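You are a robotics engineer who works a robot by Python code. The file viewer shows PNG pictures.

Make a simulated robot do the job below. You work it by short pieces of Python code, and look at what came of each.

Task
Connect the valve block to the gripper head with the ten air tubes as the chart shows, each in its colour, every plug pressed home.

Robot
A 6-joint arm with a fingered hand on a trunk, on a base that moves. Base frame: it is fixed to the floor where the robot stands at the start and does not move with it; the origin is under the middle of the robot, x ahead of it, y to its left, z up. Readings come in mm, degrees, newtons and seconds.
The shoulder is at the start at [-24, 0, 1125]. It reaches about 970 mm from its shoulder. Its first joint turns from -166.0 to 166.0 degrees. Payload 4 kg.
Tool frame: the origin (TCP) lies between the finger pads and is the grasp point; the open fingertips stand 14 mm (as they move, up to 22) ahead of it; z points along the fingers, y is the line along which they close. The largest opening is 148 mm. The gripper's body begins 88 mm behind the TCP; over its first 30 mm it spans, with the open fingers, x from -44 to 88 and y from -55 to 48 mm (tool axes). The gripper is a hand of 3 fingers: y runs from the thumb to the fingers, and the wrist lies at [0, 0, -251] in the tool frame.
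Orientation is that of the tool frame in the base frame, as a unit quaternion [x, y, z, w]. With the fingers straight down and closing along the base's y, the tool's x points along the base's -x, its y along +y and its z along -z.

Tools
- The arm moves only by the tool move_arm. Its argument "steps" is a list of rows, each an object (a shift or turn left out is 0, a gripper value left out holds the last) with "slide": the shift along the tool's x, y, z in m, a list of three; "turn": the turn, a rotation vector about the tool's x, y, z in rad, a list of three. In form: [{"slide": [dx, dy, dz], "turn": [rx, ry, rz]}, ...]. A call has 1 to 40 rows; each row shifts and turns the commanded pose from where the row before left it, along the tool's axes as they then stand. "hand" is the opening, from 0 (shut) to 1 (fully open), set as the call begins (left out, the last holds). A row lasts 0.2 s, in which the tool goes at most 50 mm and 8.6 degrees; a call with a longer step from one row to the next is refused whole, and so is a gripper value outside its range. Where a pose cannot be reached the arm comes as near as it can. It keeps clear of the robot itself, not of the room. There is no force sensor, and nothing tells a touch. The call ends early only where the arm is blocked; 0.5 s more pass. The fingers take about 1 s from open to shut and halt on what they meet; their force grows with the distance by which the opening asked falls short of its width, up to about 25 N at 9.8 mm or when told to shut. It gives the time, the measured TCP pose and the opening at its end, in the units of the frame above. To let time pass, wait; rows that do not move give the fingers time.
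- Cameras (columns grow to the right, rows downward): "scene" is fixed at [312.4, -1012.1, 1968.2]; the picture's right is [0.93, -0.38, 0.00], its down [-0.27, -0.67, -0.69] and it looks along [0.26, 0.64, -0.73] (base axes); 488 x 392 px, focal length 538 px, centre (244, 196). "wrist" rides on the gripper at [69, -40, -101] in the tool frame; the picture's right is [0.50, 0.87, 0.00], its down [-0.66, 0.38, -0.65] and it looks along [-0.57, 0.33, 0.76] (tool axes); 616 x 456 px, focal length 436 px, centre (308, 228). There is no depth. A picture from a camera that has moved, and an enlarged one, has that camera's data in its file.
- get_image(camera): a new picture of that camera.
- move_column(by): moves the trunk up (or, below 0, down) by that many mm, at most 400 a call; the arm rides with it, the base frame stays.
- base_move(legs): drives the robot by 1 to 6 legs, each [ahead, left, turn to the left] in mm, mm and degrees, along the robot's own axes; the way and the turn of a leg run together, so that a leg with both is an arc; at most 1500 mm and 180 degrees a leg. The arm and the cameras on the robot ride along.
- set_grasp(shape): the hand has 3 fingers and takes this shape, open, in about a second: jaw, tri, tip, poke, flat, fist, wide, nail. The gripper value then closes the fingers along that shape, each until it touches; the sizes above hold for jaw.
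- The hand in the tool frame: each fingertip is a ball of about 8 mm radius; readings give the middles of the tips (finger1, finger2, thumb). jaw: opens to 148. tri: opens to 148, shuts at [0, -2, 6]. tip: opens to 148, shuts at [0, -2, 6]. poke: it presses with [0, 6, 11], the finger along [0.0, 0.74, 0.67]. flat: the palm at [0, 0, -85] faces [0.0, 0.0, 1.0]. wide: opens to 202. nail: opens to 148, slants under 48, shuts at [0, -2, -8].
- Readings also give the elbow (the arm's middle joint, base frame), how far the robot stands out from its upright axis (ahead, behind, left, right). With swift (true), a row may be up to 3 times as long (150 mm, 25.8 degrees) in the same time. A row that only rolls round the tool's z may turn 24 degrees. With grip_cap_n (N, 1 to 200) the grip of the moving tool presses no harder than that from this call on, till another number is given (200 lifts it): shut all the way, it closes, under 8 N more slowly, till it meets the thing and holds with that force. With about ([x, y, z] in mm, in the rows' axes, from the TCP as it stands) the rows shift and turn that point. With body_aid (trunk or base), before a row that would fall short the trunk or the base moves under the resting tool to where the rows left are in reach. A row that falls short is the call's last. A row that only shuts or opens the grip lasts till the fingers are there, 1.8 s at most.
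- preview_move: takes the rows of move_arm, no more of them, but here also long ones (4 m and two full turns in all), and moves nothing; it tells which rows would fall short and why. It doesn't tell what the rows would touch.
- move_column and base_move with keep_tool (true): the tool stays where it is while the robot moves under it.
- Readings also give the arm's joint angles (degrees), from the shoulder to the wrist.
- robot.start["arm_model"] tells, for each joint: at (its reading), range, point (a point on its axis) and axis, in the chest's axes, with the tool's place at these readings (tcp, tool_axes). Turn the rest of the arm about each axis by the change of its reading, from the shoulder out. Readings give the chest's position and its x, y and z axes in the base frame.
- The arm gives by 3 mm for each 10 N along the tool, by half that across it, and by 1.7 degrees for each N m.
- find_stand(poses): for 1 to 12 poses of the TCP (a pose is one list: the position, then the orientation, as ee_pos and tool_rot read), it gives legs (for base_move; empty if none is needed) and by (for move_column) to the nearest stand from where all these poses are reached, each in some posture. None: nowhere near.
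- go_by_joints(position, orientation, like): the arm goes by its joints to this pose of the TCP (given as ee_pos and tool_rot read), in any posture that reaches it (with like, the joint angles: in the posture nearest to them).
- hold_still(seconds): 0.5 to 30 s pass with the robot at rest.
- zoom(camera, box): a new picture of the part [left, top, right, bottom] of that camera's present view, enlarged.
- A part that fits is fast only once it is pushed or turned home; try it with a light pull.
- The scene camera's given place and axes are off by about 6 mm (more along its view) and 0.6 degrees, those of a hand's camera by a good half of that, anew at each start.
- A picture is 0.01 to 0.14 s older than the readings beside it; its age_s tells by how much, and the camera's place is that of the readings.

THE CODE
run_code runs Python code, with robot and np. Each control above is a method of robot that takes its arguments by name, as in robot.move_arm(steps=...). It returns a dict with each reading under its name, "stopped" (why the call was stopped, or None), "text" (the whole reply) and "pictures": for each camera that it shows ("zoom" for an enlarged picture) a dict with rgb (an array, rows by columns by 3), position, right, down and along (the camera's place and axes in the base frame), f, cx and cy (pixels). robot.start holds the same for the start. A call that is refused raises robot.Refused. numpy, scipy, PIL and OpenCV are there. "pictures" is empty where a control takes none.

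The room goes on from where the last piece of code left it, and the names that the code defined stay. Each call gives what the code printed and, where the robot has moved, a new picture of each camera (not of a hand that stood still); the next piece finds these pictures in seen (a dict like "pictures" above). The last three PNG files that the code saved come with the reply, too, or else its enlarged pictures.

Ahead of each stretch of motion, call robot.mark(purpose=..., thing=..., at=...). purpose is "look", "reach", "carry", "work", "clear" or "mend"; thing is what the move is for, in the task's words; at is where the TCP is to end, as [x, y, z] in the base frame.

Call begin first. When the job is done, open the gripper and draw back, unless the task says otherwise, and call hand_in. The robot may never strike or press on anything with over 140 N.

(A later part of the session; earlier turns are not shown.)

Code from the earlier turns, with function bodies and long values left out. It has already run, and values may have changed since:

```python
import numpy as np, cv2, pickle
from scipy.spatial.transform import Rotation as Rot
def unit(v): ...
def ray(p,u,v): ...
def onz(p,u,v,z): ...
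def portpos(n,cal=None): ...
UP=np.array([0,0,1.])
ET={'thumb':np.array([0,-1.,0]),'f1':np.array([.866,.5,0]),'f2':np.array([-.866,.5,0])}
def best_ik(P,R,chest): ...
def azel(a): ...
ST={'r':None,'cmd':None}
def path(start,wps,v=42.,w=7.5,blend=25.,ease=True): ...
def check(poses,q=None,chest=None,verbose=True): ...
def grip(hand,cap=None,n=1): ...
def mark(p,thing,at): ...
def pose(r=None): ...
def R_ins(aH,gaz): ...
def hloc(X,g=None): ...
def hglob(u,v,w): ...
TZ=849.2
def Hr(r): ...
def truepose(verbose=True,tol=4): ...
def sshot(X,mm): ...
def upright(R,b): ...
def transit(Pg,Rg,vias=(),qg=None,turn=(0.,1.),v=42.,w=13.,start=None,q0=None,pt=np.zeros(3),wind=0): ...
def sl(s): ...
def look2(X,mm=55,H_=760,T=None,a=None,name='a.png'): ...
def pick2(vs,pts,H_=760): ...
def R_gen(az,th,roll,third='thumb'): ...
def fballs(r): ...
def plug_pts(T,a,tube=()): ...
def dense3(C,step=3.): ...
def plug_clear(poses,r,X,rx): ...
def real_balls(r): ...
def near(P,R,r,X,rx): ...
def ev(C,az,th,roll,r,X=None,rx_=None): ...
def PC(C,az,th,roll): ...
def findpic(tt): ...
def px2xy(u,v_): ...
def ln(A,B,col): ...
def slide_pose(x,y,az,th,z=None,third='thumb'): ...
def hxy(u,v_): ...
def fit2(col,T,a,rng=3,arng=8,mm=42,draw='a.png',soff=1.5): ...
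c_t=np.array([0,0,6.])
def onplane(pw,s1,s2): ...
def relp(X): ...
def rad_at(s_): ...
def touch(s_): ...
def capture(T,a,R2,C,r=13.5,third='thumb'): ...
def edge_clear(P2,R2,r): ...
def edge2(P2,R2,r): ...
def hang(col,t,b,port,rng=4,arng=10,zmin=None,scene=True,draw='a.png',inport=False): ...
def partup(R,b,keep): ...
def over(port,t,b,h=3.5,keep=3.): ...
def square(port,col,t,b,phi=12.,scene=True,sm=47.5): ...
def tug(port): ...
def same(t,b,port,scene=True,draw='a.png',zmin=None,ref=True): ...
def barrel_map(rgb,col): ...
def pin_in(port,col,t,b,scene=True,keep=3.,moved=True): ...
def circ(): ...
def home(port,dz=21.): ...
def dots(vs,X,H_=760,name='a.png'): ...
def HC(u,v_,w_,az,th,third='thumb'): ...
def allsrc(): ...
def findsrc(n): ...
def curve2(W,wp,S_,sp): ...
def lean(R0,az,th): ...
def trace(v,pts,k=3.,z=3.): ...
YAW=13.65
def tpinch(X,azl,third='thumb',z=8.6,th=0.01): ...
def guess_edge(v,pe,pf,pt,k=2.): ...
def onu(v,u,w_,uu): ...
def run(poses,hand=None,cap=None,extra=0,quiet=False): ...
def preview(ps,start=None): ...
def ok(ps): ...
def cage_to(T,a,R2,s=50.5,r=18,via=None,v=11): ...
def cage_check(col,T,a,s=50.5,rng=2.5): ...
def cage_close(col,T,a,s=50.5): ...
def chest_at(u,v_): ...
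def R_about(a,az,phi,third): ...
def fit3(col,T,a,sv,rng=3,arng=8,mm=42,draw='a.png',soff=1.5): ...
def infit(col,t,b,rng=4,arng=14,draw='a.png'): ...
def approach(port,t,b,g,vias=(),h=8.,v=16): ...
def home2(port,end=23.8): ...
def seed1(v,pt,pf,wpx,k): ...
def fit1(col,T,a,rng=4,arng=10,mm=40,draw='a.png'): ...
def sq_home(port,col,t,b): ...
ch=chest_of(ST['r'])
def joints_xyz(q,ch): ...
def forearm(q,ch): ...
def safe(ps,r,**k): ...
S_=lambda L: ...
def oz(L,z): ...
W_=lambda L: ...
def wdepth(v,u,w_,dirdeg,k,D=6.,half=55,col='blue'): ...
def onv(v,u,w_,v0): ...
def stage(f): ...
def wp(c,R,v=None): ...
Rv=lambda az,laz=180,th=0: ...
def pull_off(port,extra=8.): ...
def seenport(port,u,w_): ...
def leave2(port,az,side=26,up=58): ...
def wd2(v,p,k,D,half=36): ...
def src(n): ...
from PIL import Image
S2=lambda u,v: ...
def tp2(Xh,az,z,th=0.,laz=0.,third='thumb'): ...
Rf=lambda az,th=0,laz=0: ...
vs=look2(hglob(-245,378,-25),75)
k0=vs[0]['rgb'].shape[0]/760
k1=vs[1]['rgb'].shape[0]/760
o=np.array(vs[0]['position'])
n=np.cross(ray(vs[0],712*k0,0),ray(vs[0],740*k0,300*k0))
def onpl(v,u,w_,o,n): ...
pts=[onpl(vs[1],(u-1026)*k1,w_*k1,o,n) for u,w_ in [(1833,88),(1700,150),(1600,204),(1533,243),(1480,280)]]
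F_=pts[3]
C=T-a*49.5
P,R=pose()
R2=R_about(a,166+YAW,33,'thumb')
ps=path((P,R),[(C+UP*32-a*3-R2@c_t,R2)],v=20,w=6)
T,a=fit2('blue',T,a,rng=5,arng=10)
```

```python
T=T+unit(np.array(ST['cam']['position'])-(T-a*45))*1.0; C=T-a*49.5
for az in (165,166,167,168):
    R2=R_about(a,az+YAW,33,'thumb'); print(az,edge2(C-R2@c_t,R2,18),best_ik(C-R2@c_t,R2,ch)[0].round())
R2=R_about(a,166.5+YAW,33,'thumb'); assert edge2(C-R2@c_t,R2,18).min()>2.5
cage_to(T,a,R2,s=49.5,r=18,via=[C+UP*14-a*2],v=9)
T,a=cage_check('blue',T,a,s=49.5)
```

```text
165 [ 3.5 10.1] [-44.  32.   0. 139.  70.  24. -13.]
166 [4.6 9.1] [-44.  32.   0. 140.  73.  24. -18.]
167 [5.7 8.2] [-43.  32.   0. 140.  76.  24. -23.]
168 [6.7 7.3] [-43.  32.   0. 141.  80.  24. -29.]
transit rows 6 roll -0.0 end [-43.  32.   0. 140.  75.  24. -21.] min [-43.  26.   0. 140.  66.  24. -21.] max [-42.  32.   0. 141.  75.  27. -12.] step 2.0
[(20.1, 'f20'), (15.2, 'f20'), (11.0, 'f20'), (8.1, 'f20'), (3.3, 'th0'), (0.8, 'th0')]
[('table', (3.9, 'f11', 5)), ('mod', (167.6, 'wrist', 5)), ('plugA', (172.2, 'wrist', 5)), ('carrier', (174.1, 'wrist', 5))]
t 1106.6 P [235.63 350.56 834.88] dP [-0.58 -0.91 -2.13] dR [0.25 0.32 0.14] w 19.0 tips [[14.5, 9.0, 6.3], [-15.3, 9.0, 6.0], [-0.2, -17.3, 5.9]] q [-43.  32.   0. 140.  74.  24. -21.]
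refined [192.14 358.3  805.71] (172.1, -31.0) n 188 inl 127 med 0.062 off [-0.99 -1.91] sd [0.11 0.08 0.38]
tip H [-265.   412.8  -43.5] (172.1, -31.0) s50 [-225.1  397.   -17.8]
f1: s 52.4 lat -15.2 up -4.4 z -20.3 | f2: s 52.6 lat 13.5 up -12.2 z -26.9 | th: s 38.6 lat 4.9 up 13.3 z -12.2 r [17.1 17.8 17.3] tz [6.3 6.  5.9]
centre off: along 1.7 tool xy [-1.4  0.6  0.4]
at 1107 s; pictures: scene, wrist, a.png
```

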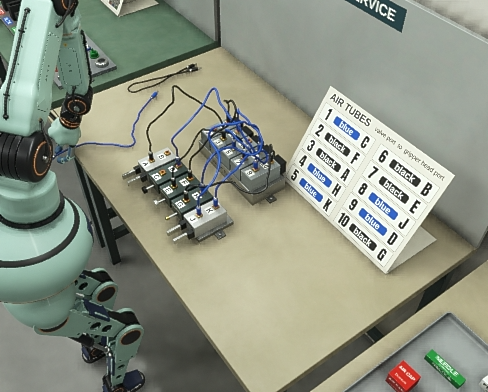

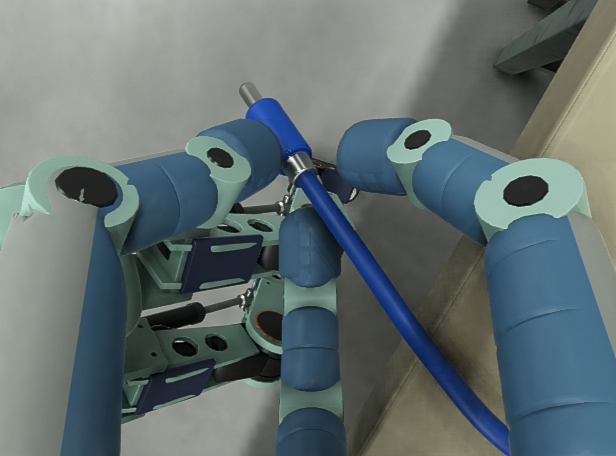

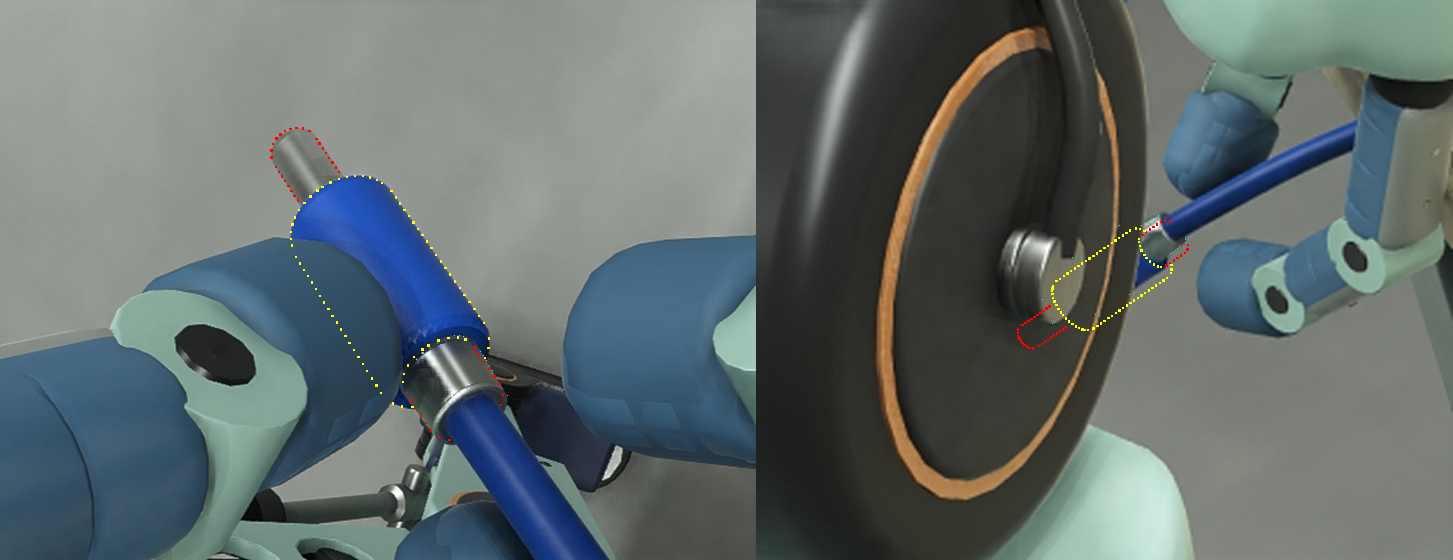

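```python
P,R=pose(); ST['cmd']=(P-a*1.2,R)
grip(0,14)
b=unit(np.array([0,0,1.])+ET['thumb']*np.tan(np.radians(29))); t=c_t+b*53; t,b=infit('blue',t,b)
v1=sshot(hglob(20,60,140),220); Image.fromarray(v1['rgb']).resize((1220,980),Image.LANCZOS).save('b.png')
```

```text
t 1107.9 P [235.44 350.46 834.78] dP [-1.21  0.04 -0.72] dR [-0.    0.    0.02] w 0.0 tips [[7.7, 3.3, 9.3], [-10.6, 2.6, 8.9], [0.2, -9.3, 6.1]] q [-43.  32.   0. 140.  75.  24. -21.]
t [ -1.94 -20.29  54.89] b [-0.03 -0.41  0.91] phi 24.4 s 50.8
at 1114 s; pictures: scene, wrist, a.png, b.png
```

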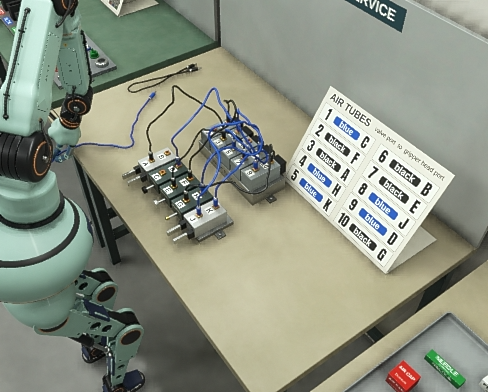

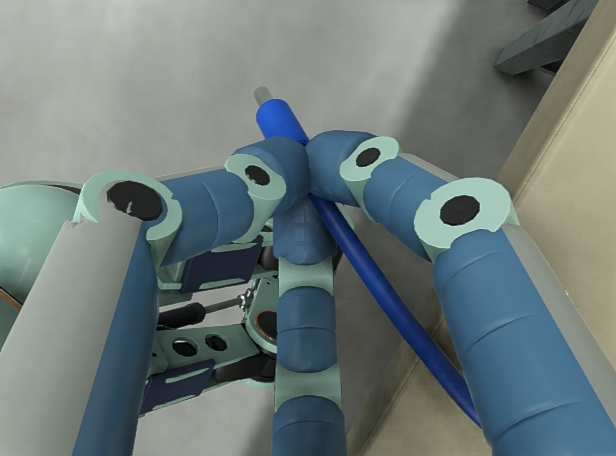

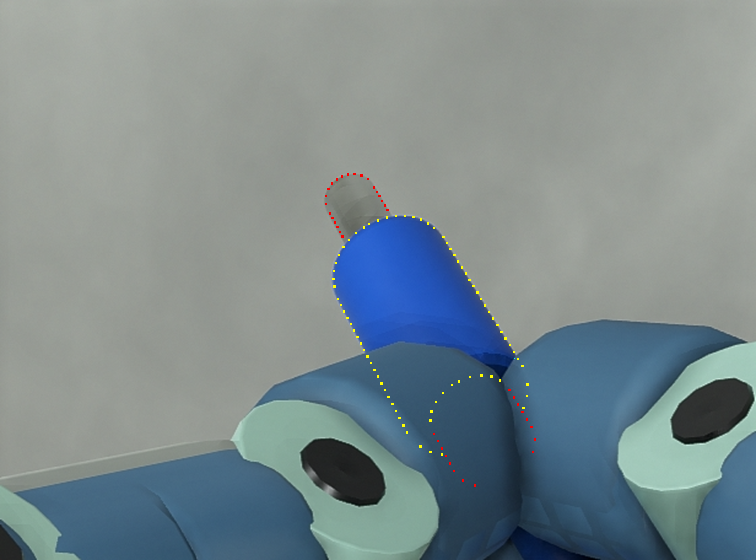

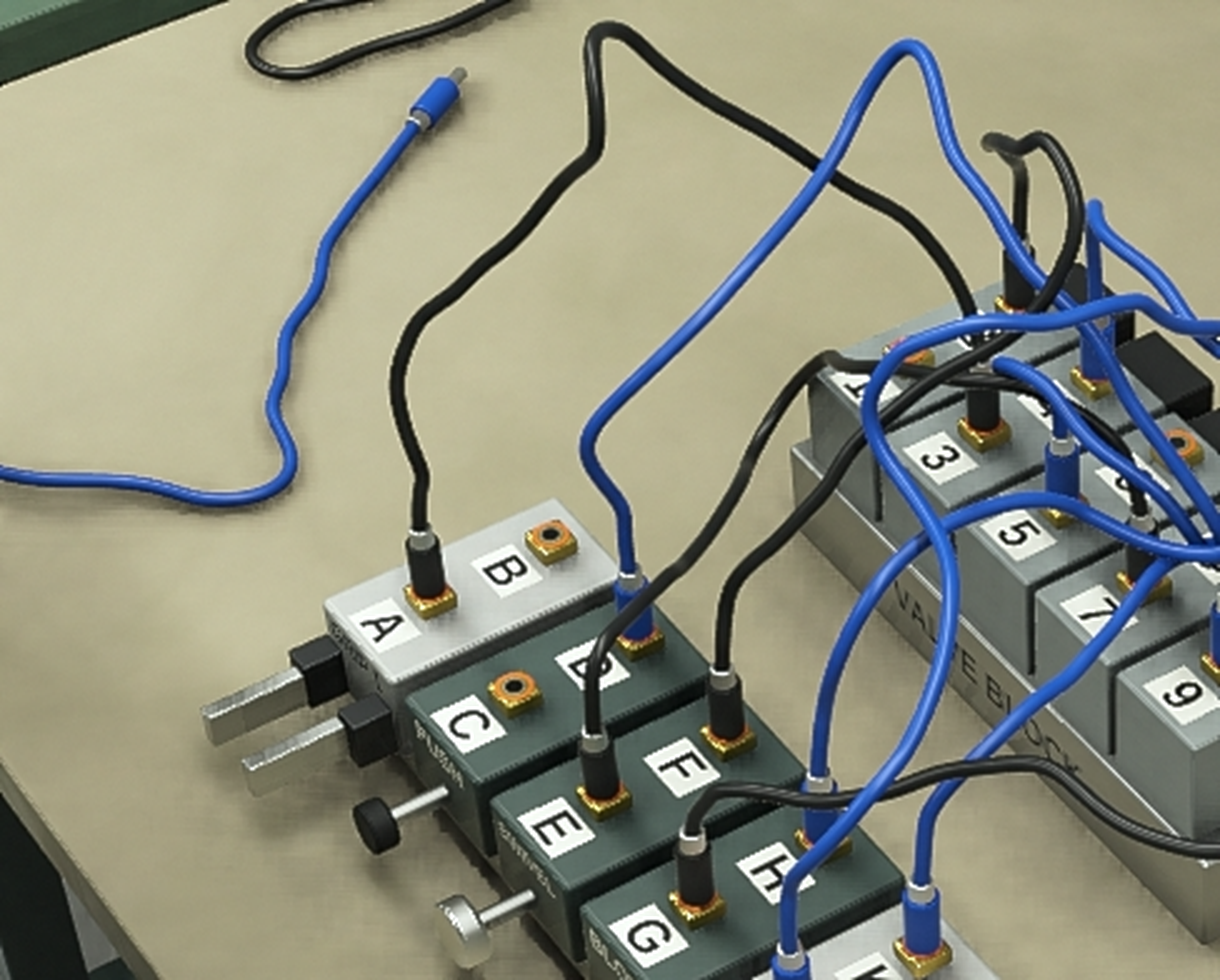

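```python
P,R=pose(); ST['cmd']=(P,R)
Rc_=R_ins(b,-135+YAW)
ps=path((P,R),[wp((-224,392,110),Rv(165,165,25)),wp((-195,360,300),Rv(155,175,23)),wp((-128,320,482),Rv(128,180,19)),wp((-135,170,478),Rv(80,180,15)),wp((-130,10,470),Rv(52,180,14)),wp((-150,-105,430),Rv(44,200,19)),wp((-166,-130,300),Rc_)],v=34,w=9)
e,Q=check(ps,verbose=False); print(e,len(ps)); print(np.round(Q[::3]),Q[-1].round())
safe(ps,10); ok(ps); mark('carry',ST['thing'],ps[-1][0])
r=run(ps,extra=1)
v1=sshot(hglob(-100,-100,100),320); Image.fromarray(v1['rgb']).resize((976,784)).save('b.png')
P,R=truepose(verbose=False); T,a=fit2('blue',P+R@t,R@b,rng=4,arng=14); t,b=R.T@(T-P),R.T@a; print(t,b,np.degrees(np.arccos(b[2])))
```

```text
0.027937431683281343 35
[[-43.  32.   0. 140.  75.  24. -21.]
 [-47.  19.   0. 137.  38.  32.  25.]
 [-49.   6.   0. 131.  20.  52.  52.]
 [-48.  -3.   0. 122.  15.  70.  64.]
 [-46.  -8.   0. 110.  11.  87.  76.]
 [-43.  -8.   0.  94.   9. 103.  89.]
 [-35. -11.   0.  89.   7. 110. 103.]
 [-21. -18.   0.  96.   3. 110. 114.]
 [  1. -21.   0.  98.  -0. 110. 111.]
 [ 24. -18.   0.  98.  -4. 107. 104.]
 [ 36. -14.   0. 101. -11.  98.  98.]
 [ 35. -15.   0. 118. -17.  78. 107.]] [ 34. -15.   0. 125. -21.  69. 113.]
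[('table', (14.5, 'f11', 0)), ('mod', (175.7, 'wrist', 0)), ('plugA', (178.4, 'wrist', 0)), ('bar', (182.0, 'palm', 0))]
t 1125.9 P [ 417.79 -140.49 1158.83] dP [0.07 3.16 4.16] dR [0.08 0.08 0.11] w 0.0 tips [[7.2, 2.2, 8.0], [-8.7, 5.3, 8.0], [-0.1, -8.1, 5.3]] q [ 33. -15.   0. 124. -21.  71. 114.]
refined [ 411.07 -141.16 1100.68] (137.6, -83.8) n 221 inl 187 med 0.037 off [ 0.43 -1.75] sd [0.42 0.13 0.54]
tip H [-170.1 -124.3  251.5] (137.6, -83.8) s50 [-167.1 -128.8  301.2]
f1: s 53.0 lat -0.7 up -6.8 z 303.5 | f2: s 52.1 lat 4.1 up 8.7 z 304.2 | th: s 50.1 lat -10.2 up 1.4 z 301.5 r [ 7.5 10.2  8.1] tz [8.  8.  5.3]
[ -6.9  -19.77  54.66] [-0.14 -0.42  0.9 ] 26.20288733192368
at 1126 s; pictures: scene, wrist, b.png, a.png
```

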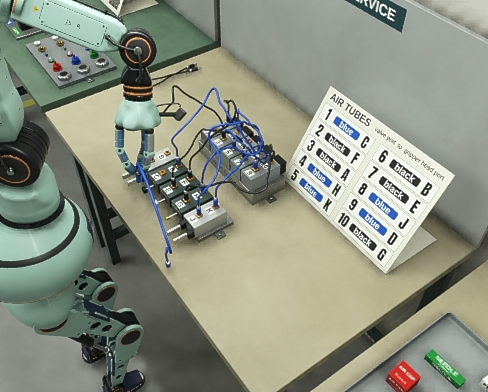

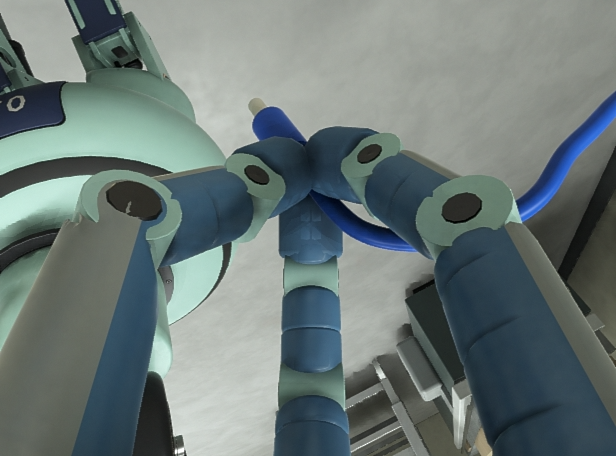

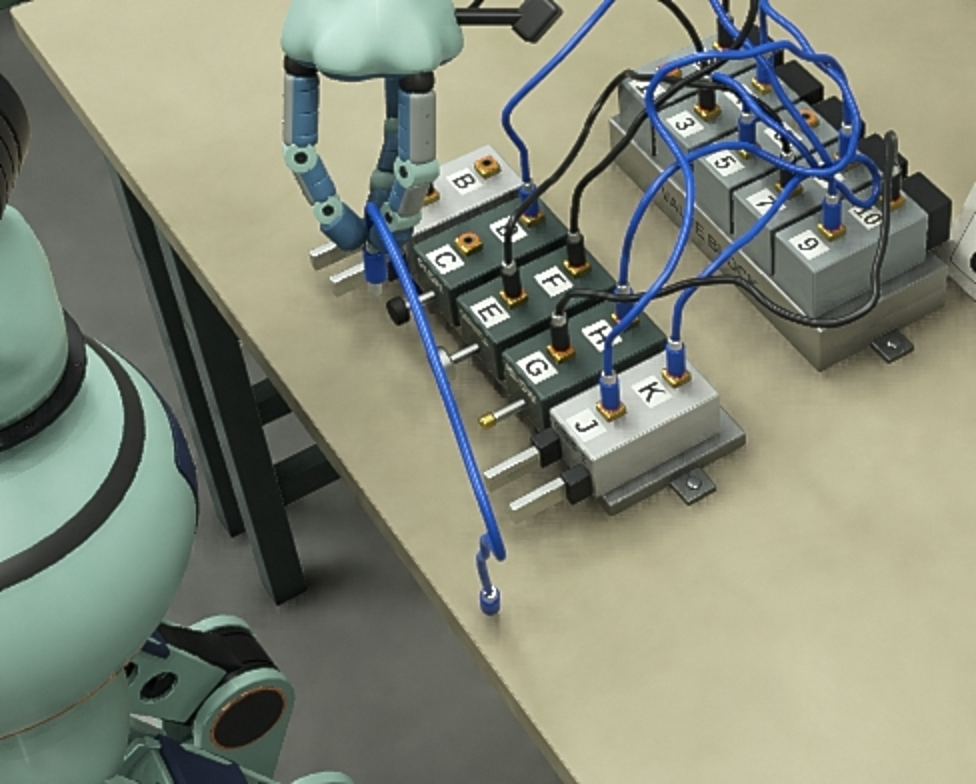

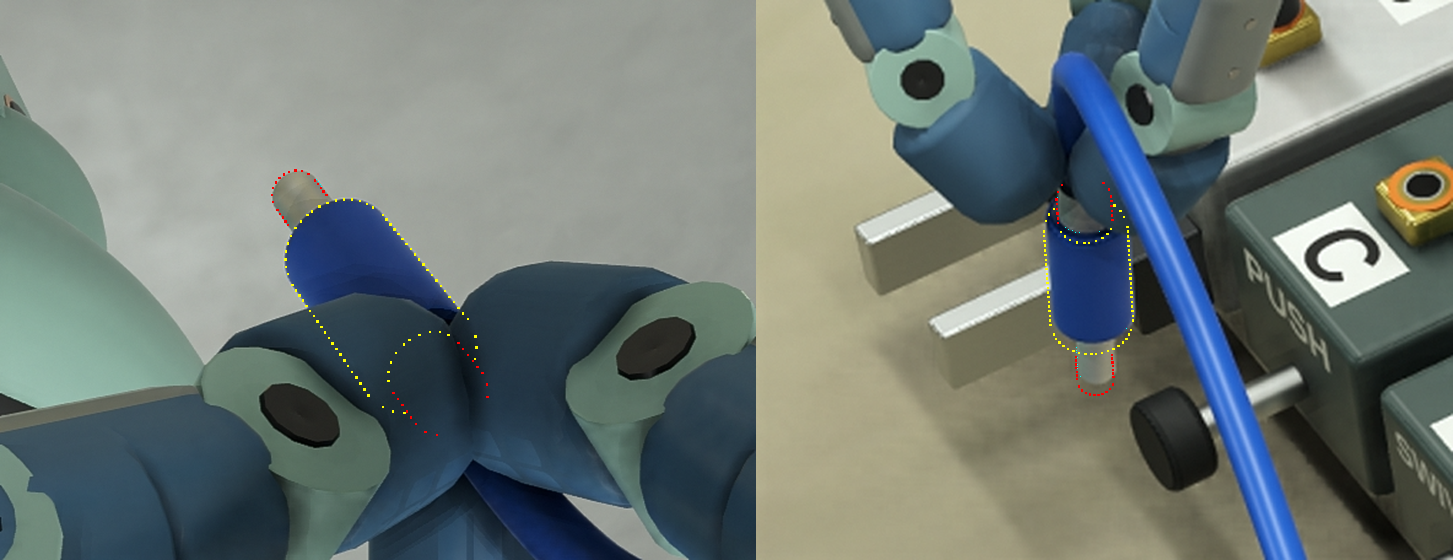

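```python
print(hloc(onz(v1,490/2,610/2,TZ+3)).round(), hloc(circ()).round())
v2=sshot(onz(v1,490/2,590/2,TZ+20),70); Image.fromarray(v2['rgb']).resize((976,784)).save('a.png')
for u_,v_,z_ in ((-215,-165,430),(-230,-190,430),(-230,-190,330),(-215,-165,300)):
    Pg,Rg=wp((u_,v_,z_),R_ins(b,-140+YAW)); print(best_ik(Pg,Rg,ch))
```

```text
[-159. -185.    3.] [-166. -127.  303.]
(array([ 47.75, -18.27,   0.  , 107.77, -20.72,  86.63, 111.74]), np.float64(0.06112453302229793))
(array([ 53.56, -16.75,   0.  , 106.91, -20.27,  83.99, 106.52]), np.float64(0.007982046855962602))
(array([ 51.44, -14.91,   0.  , 121.83, -21.87,  69.08, 114.71]), np.float64(1.2236672398304942e-05))
(array([ 45.15, -14.92,   0.  , 126.54, -22.73,  66.98, 122.55]), np.float64(0.0018749526507853935))
at 1126 s; pictures: a.png
```

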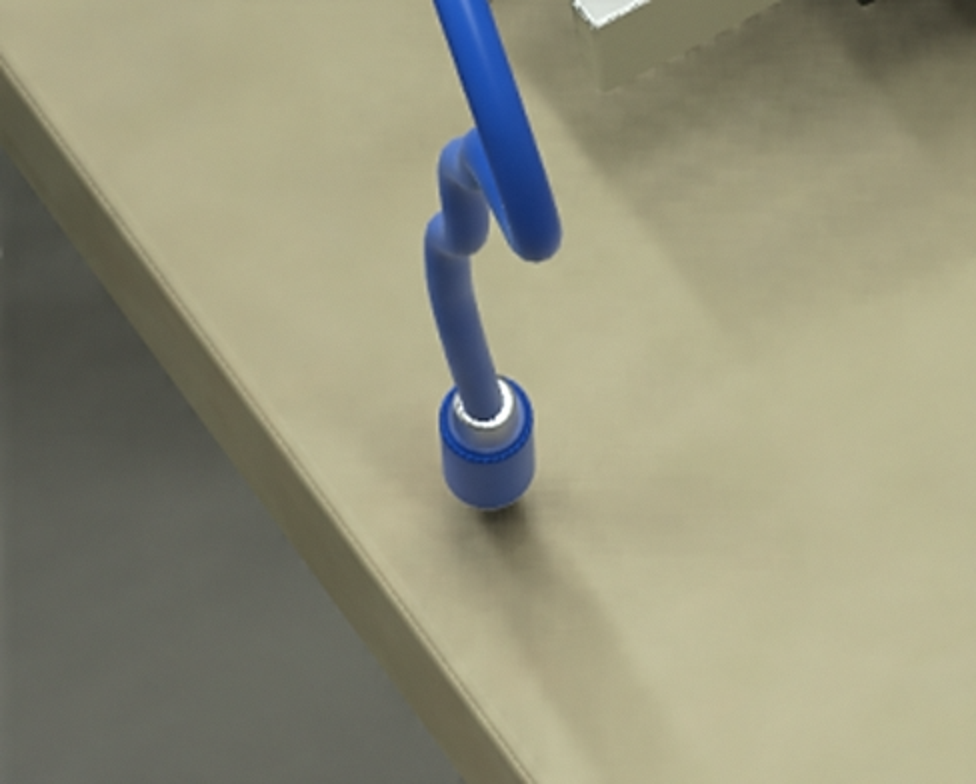

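```python
P,R=pose(); ST['cmd']=(P,R); Rc_=R_ins(b,-135+YAW)
ps=path((P,R),[wp((-195,-148,415),Rv(42,205,22)),wp((-215,-160,455),Rv(40,205,22)),wp((-222,-160,420),Rv(40,205,22)),wp((-205,-140,300),Rc_)],v=26,w=9)
e,Q=check(ps,verbose=False); print(e,len(ps)); print(np.round(Q[::3]),Q[-1].round())
safe(ps,10); ok(ps); mark('mend',ST['thing'],ps[-1][0])
r=run(ps,extra=1)
v1=sshot(hglob(-150,-150,50),320); Image.fromarray(v1['rgb']).resize((976,784)).save('b.png')
```

```text
0.0020054764659891565 14
[[ 33. -15.   0. 124. -21.  71. 114.]
 [ 40. -16.   0. 116. -18.  80. 102.]
 [ 49. -15.   0. 103. -16.  93.  90.]
 [ 51. -16.   0. 109. -16.  87.  91.]
 [ 43. -18.   0. 124. -20.  73. 113.]] [ 39. -18.   0. 129. -23.  68. 123.]
[('plugJ', (234.0, 'th0', 0)), ('plugG', (240.3, 'th0', 0)), ('plugE', (258.3, 'th2', 0)), ('bar', (259.0, 'th0', 13))]
Traceback (most recent call last):
  File "code616", line 4, in <module>
    safe(ps,10); ok(ps); mark('mend',ST['thing'],ps[-1][0])
                 ~~^^^^
  File "code369", line 3, in ok
    if not s_.startswith('every row'): raise RuntimeError(s_.split('\n')[0])
                                       ^^^^^^^^^^^^^^^^^^^^^^^^^^^^^^^^^^^^^
RuntimeError: would fall short: row 3, 4, 5, 6, 7, 8 (row 3: the arm would meet the robot's body; short by 7.0 mm and 1.0 degrees; no clear posture reaches the last pose from here; it does with the base 0.0 mm ahead and 100.0 to the left; it does with the tool turned by [-11.0, -8.0, 6.0] degrees about the base axes; with body_aid the robot looks for a place from which the rows are in reach)
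at 1126 s; pictures: scene, wrist
```

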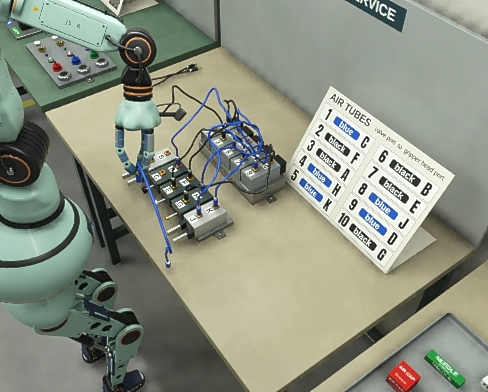

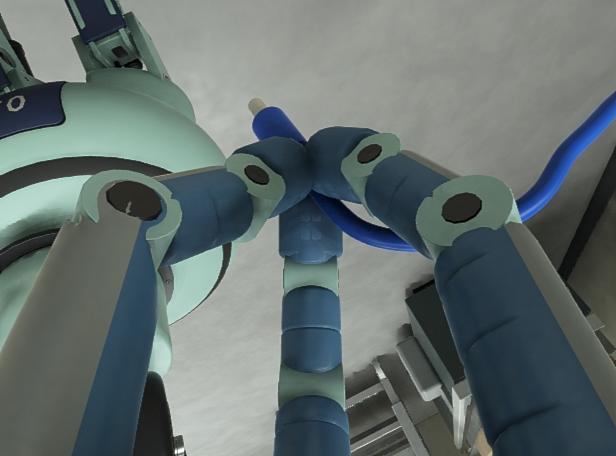

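```python
def tryp(wps,v=26,w=9):
    ps=path(ST['cmd'],wps,v=v,w=w); s_=preview(ps[:40]); Q=check(ps,verbose=False)[1]; print(s_[:110].replace('\n',' | '),Q.min(0).round(),Q.max(0).round()); return ps,s_.startswith('every row')
for vv in (-190,-205,-220):
    ps,good=tryp([wp((-180,vv*.85,385),Rv(38,210,24)),wp((-208,vv,452),Rv(30,205,24)),wp((-212,vv,415),Rv(30,205,24)),wp((-195,vv+15,300),R_ins(b,-140+YAW))])
    if good: break
assert good
safe(ps,10); mark('mend',ST['thing'],ps[-1][0])
r=run(ps,extra=1)
v1=sshot(hglob(-150,-150,50),320); Image.fromarray(v1['rgb']).resize((976,784)).save('b.png')
```

```text
every row is in reach | fingertips at the last pose, as now bent (base frame): [[402.0, -203.0, 1149.0], [390.0, [ 33. -15.   0.  98. -23.  67.  97.] [ 53. -11.   0. 124. -18.  93. 124.]
[('plugJ', (233.1, 'th0', 0)), ('plugG', (239.9, 'th0', 0)), ('bar', (257.2, 'th0', 13)), ('plugE', (258.1, 'th2', 0))]
t 1128.8 P [ 390.23 -206.03 1227.19] dP [-10.22 -11.84  72.61] dR [4.9  3.56 3.64] w 0.0 tips [[7.2, 2.2, 8.0], [-9.4, 6.3, 8.0], [-0.1, -7.9, 4.5]] q [ 49. -12.   0. 112. -19.  81. 108.]
Traceback (most recent call last):
  File "code617", line 8, in <module>
    r=run(ps,extra=1)
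  File "code367", line 6, in run
    ST['cmd']=pose(); raise RuntimeError([l for l in r['text'].split('\n') if 'out of reach' in l][0])
                      ^^^^^^^^^^^^^^^^^^^^^^^^^^^^^^^^^^^^^^^^^^^^^^^^^^^^^^^^^^^^^^^^^^^^^^^^^^^^^^^^
RuntimeError: out of reach, approached as far as the arm can: row 11 (row 11: the arm would meet the robot's body; short by 13.0 mm and 1.0 degrees)
at 1130 s; pictures: scene, wrist
```

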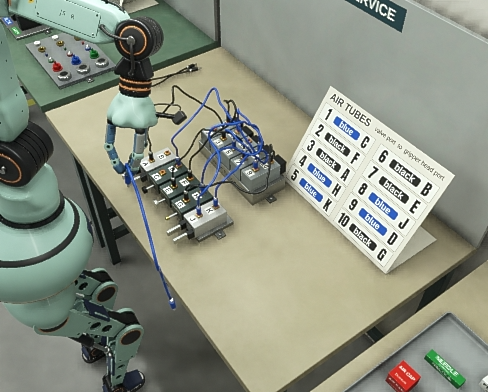

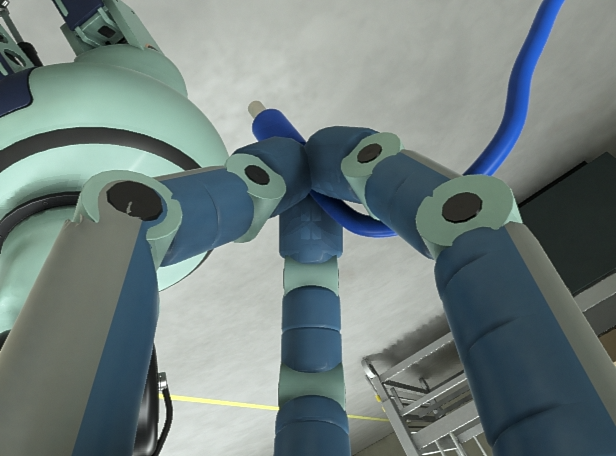

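```python
print(hloc(circ()),ST['r']['joint angles'])
v1=sshot(hglob(-170,-200,50),200); Image.fromarray(v1['rgb']).resize((976,784)).save('a.png')
w=robot.get_image(camera='wrist'); Image.fromarray(w['pictures']['wrist']['rgb']).save('b.png')
```

```text
[-209.39 -182.89  372.04] [49.1, -12.4, 0.0, 111.7, -19.1, 80.6, 107.8]
at 1133 s; pictures: a.png, b.png
```

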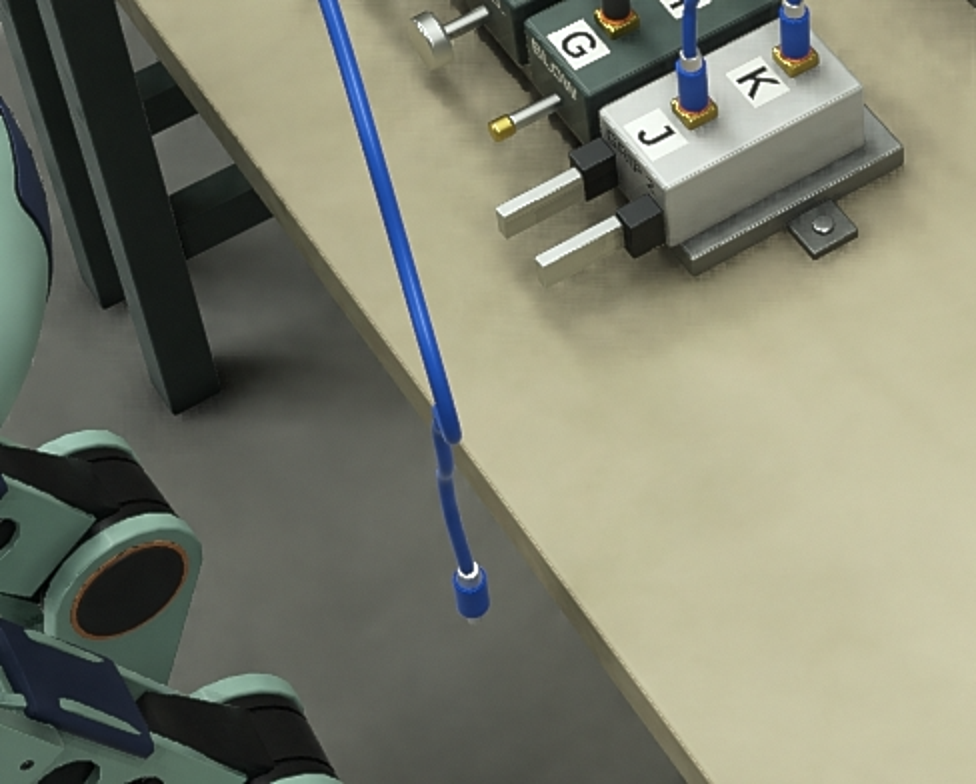

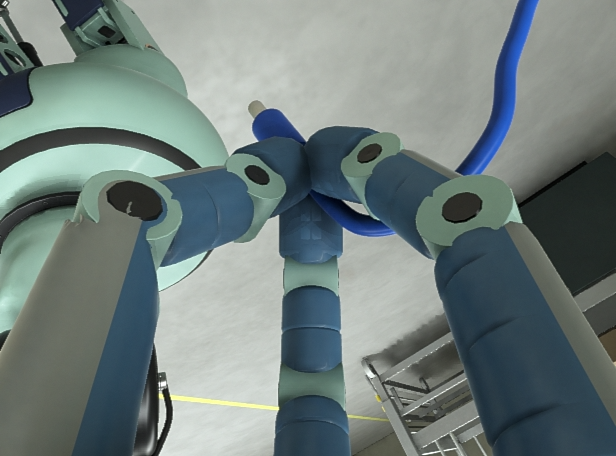

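```python
t,b=infit('blue',t,b)
P,R=pose(); ST['cmd']=(P,R); R2=R_ins(b,-137+YAW); q=portpos('C')
vias=[hglob(-172,-172,225),hglob(-135,-100,150),hglob(-82,2,108),hglob(-46,46,82)]
ps=transit(q+UP*9-R2@t,R2,vias=vias,pt=t,v=24); print(check(ps,verbose=False)[1][::2].round()); safe(ps,10); ok(ps)
```

```text
t [ -7.57 -19.23  53.97] b [-0.16 -0.4   0.9 ] phi 25.3 s 51.5
roll 7.0 fails 5.0 [ -6. -12.   0. 112. -22.  58. 108.] [ 49.  15.   0. 131. -19.  81. 172.]
roll -353.0 fails 11.0 [  -6.  -12.    0.  112.  -21.   58. -172.] [ 49.  15.   0. 131. -19.  81. 108.]
Traceback (most recent call last):
  File "code619", line 4, in <module>
    ps=transit(q+UP*9-R2@t,R2,vias=vias,pt=t,v=24); print(check(ps,verbose=False)[1][::2].round()); safe(ps,10); ok(ps)
RuntimeError: no way
at 1133 s; pictures: a.png
```

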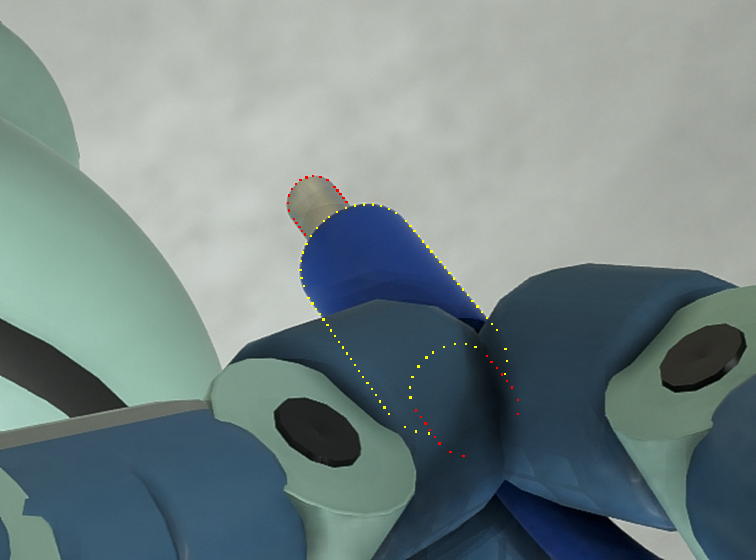

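```python
R2=R_ins(b,-123+YAW)
ps=transit(q+UP*9-R2@t,R2,vias=vias,pt=t,v=24); print(check(ps,verbose=False)[1][::2].round()); safe(ps,10); ok(ps)
mark('carry',ST['thing'],ps[-1][0]); run(ps,extra=1)
t,b=hang('blue',t,b,'C')
```

```text
transit rows 23 roll -6.0 end [ -9.  13.   0. 125. -24.  55. 171.] min [ -9. -12.   0. 112. -24.  55. 108.] max [ 49.  13.   0. 133. -19.  81. 171.] step 4.0
[[ 49. -12.   0. 112. -19.  81. 108.]
 [ 49. -12.   0. 113. -19.  79. 109.]
 [ 46. -11.   0. 116. -20.  75. 112.]
 [ 42.  -9.   0. 121. -21.  69. 118.]
 [ 37.  -7.   0. 125. -22.  64. 125.]
 [ 30.  -6.   0. 129. -23.  60. 133.]
 [ 22.  -4.   0. 132. -24.  57. 141.]
 [ 14.  -2.   0. 133. -24.  56. 150.]
 [  6.   1.   0. 133. -24.  56. 158.]
 [ -1.   5.   0. 131. -24.  55. 164.]
 [ -6.  10.   0. 127. -24.  55. 169.]
 [ -8.  12.   0. 125. -24.  55. 170.]]
[('plugD', (32.5, 'th0', 22)), ('plugE', (42.0, 'f10', 19)), ('plugA', (44.7, 'th0', 22)), ('fitC', (46.8, 'th0', 22))]
t 1137.9 P [512.06  79.35 980.06] dP [ 4.08 -0.7  -1.  ] dR [ 0.32 -0.07 -0.08] w 0.0 tips [[7.2, 2.2, 8.0], [-9.4, 6.3, 8.0], [-0.1, -7.9, 4.5]] q [ -8.  13.   0. 124. -24.  55. 170.]
refined [516.92  76.87 923.25] (24.5, -81.4) n 184 inl 109 med 0.106 off [-0.46 -0.11] sd [0.17 0.08 0.27]
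t [ -3.71 -23.7   51.77] b [-0.09 -0.52  0.85] phi 31.5 tip-port [10.23  1.06  8.82] lean [7.78 3.55]
at 1139 s; pictures: scene, wrist, a.png
```

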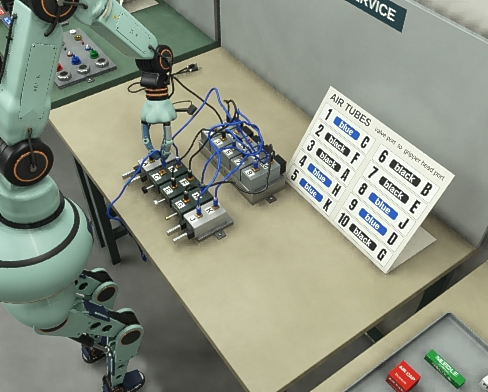

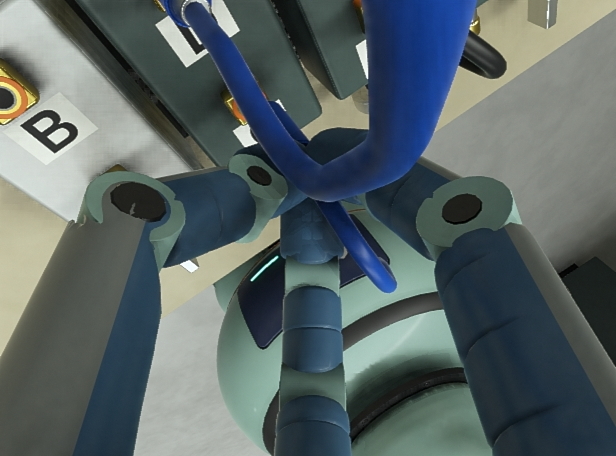

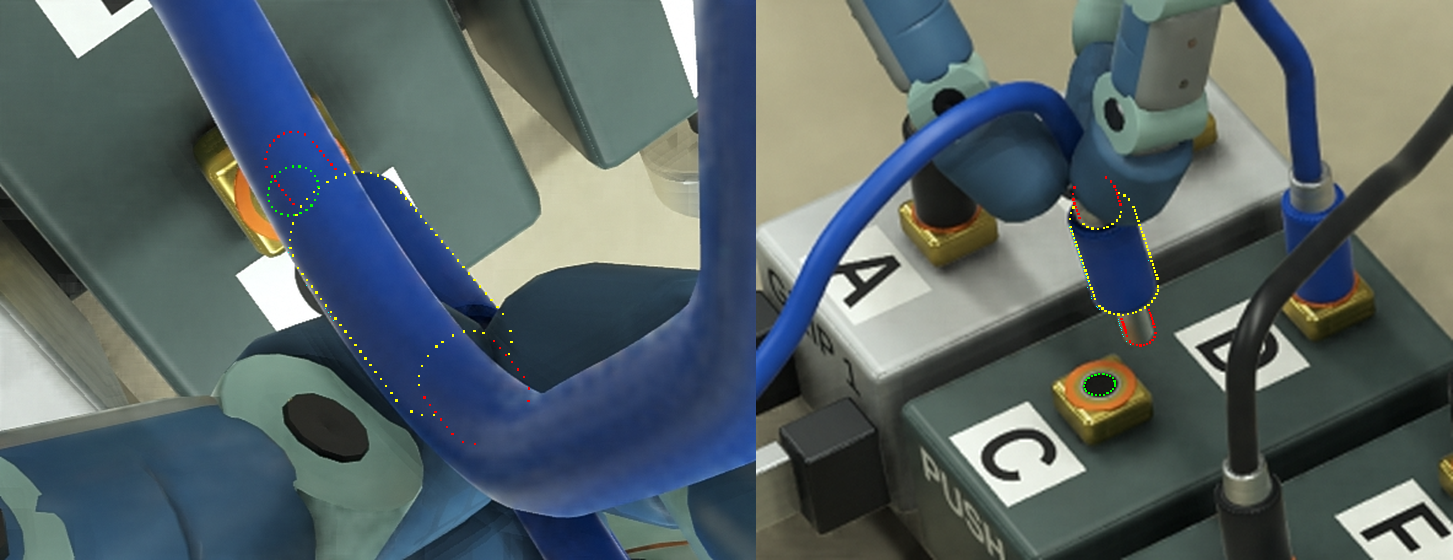

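```python
P,R=pose(); ST['cmd']=(P,R); R2=upright(R,b); R2=Rot.from_rotvec(UP*np.radians(4)).as_matrix()@R2
ps=path((P,R),[(q+UP*7-R2@t,R2)],v=8,w=4); print(check(ps,verbose=False)[1][-1].round()); safe(ps,10); ok(ps)
run(ps,extra=1)
t,b=hang('blue',t,b,'C',rng=2.5,arng=6)
```

```text
[-10.  18.   0. 120. -24.  63. 166.]
[('plugD', (28.8, 'th0', 0)), ('plugA', (39.6, 'th0', 3)), ('fitC', (42.6, 'th0', 3)), ('plugE', (46.6, 'f10', 0))]
t 1140.3 P [509.01  83.34 979.15] dP [-0.15  1.33  1.06] dR [-0.26 -0.06  0.24] w 0.0 tips [[7.2, 2.2, 8.0], [-9.4, 6.3, 8.0], [-0.1, -7.9, 4.5]] q [-10.  18.   0. 120. -24.  63. 166.]
refined [506.49  76.58 922.1 ] (-35.1, -89.5) n 232 inl 162 med 0.085 off [0.24 0.14] sd [0.17 0.08 0.21]
t [ -3.7  -23.64  52.29] b [-0.09 -0.52  0.85] phi 31.7 tip-port [-0.19  0.77  7.67] lean [ 0.37 -0.26]
at 1140 s; pictures: scene, wrist, a.png
```

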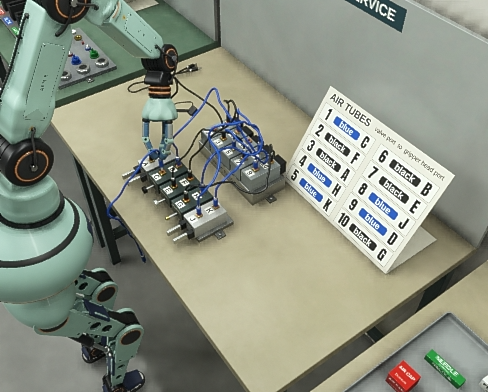

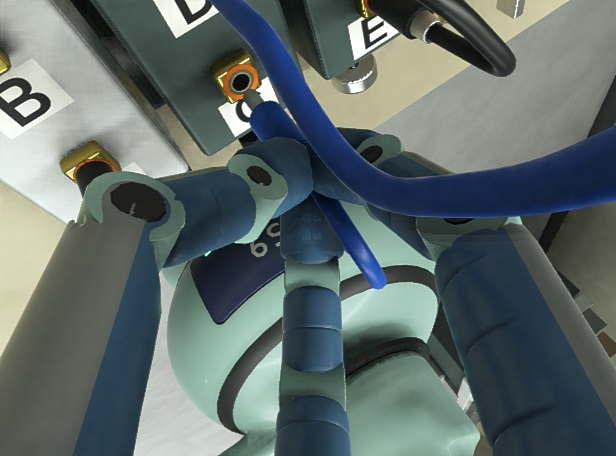

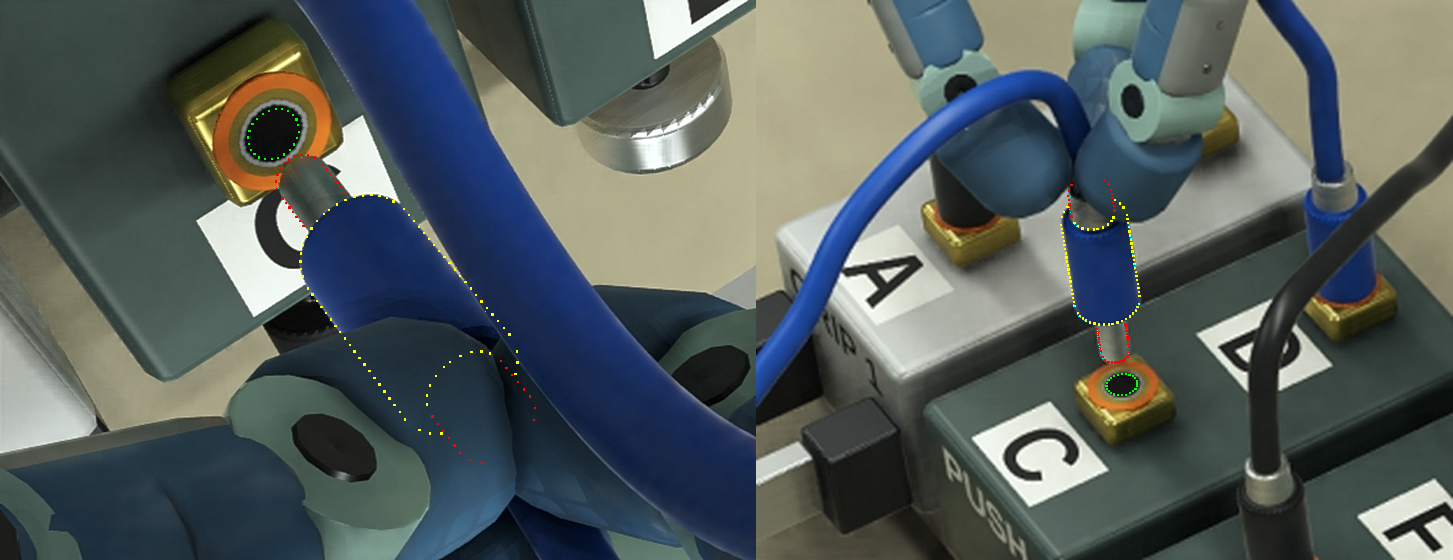

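```python
t,b=pin_in('C','blue',t,b,moved=False)
```

```text
refined [507.25  75.47 909.5 ] (11.6, -87.8) n 182 inl 131 med 0.067 off [-0.39 -0.25] sd [0.17 0.08 0.21]
t [ -3.16 -23.82  51.17] b [-0.07 -0.54  0.84] phi 33.1 tip-port [ 0.56 -0.34 -4.92] lean [2.14 0.44]
at 1142 s; pictures: scene, wrist, a.png
```

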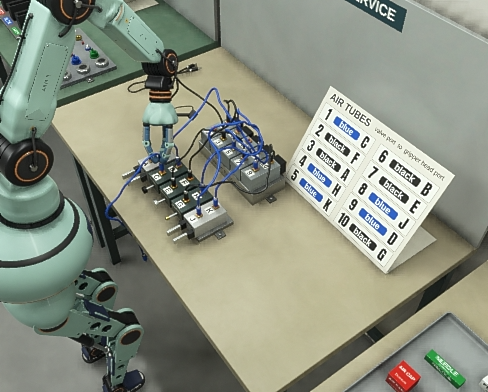

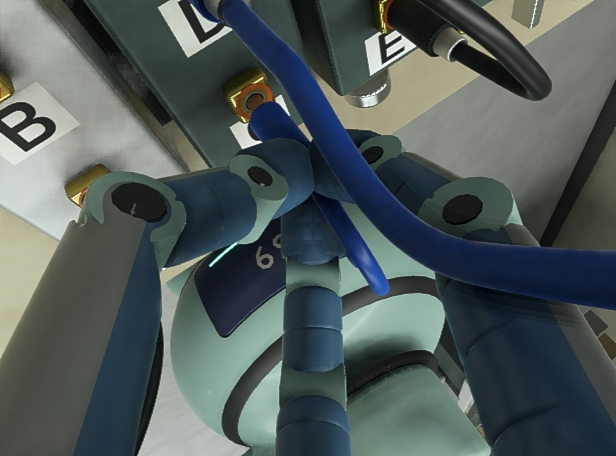

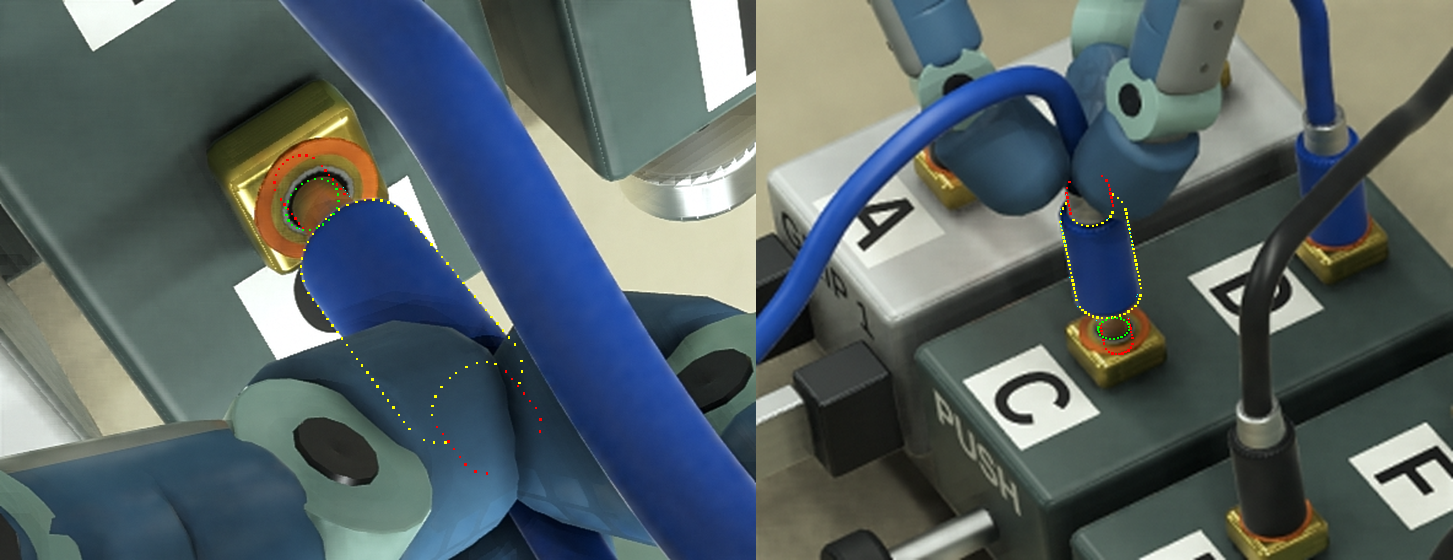

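```python
P,R=pose(); ST['cmd']=(P,R); m=t-b*47.5
b2=unit(unit(b*[1,1,0])*np.tan(np.radians(13))+[0,0,1]); R2=upright(R,b2); M1=q+UP*39.5
ps=path((P,R),[(M1-R2@m,R2),(M1-R2@m-UP*22,R2)],v=10,w=5); print(check(ps,verbose=False)[1][-1].round()); ok(ps)
t,b=square('C','blue',t,b,phi=13); print(circ()-portpos('C'))
```

```text
[ -1.  13.   0. 130. -15.  40. 152.]
refined [506.54  75.72 905.85] (-124.6, -87.3) n 115 inl 87 med 0.067 off [-0.07  0.06] sd [0.19 0.06 0.28]
t [-0.61 -8.01 56.76] b [-0.03 -0.18  0.98] phi 10.6 tip-port [-0.15 -0.09 -8.58] lean [-1.51 -2.19]
[-0.61  3.46 42.15]
at 1143 s; pictures: scene, wrist, a.png
```

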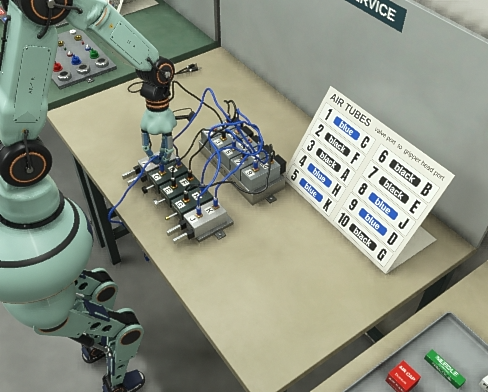

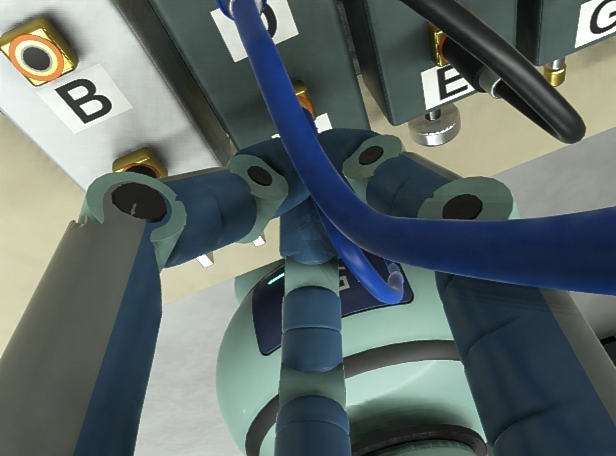

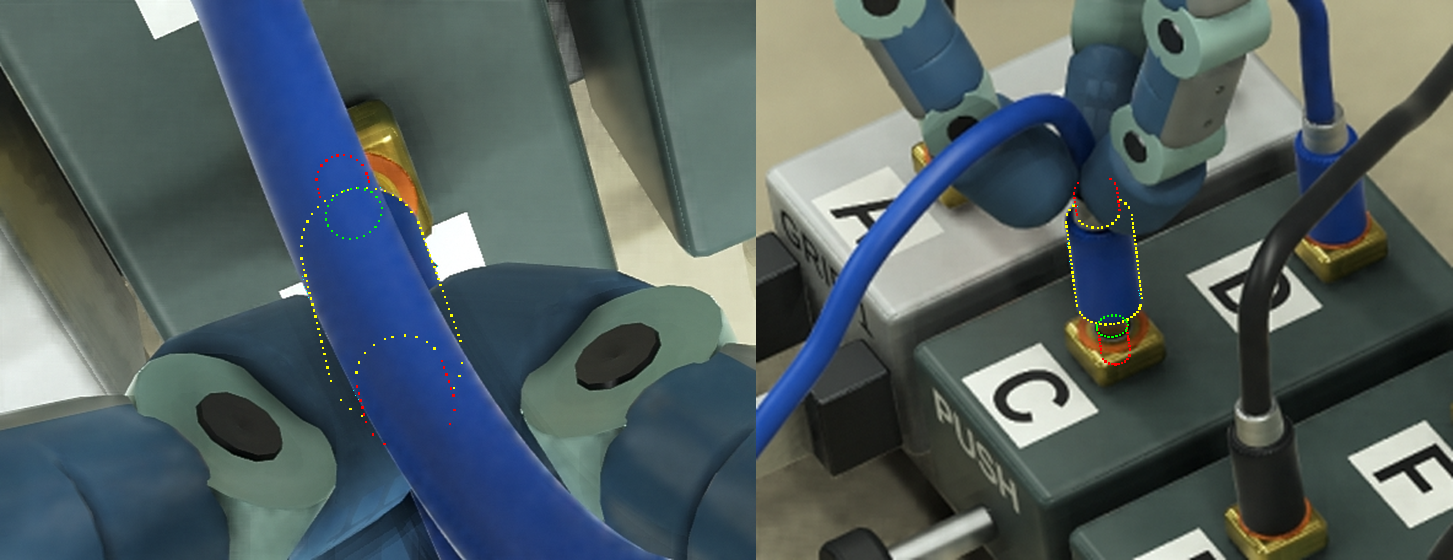

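```python
home2('C',end=23.6)
```

```text
top [-0.61  3.46 42.15]
t 1144.5 P [510.53  77.89 951.25] dP [ 1.58 -0.2   6.86] dR [ 0.04 -0.14  0.01] w 0.0 tips [[8.7, 3.6, 7.2], [-8.7, 6.7, 8.1], [-0.2, -6.1, 5.3]] q [ -1.  12.   0. 129. -15.  42. 152.]
[ 1.57 -1.02 30.66]
at 1146 s; pictures: scene, wrist, b.png
```

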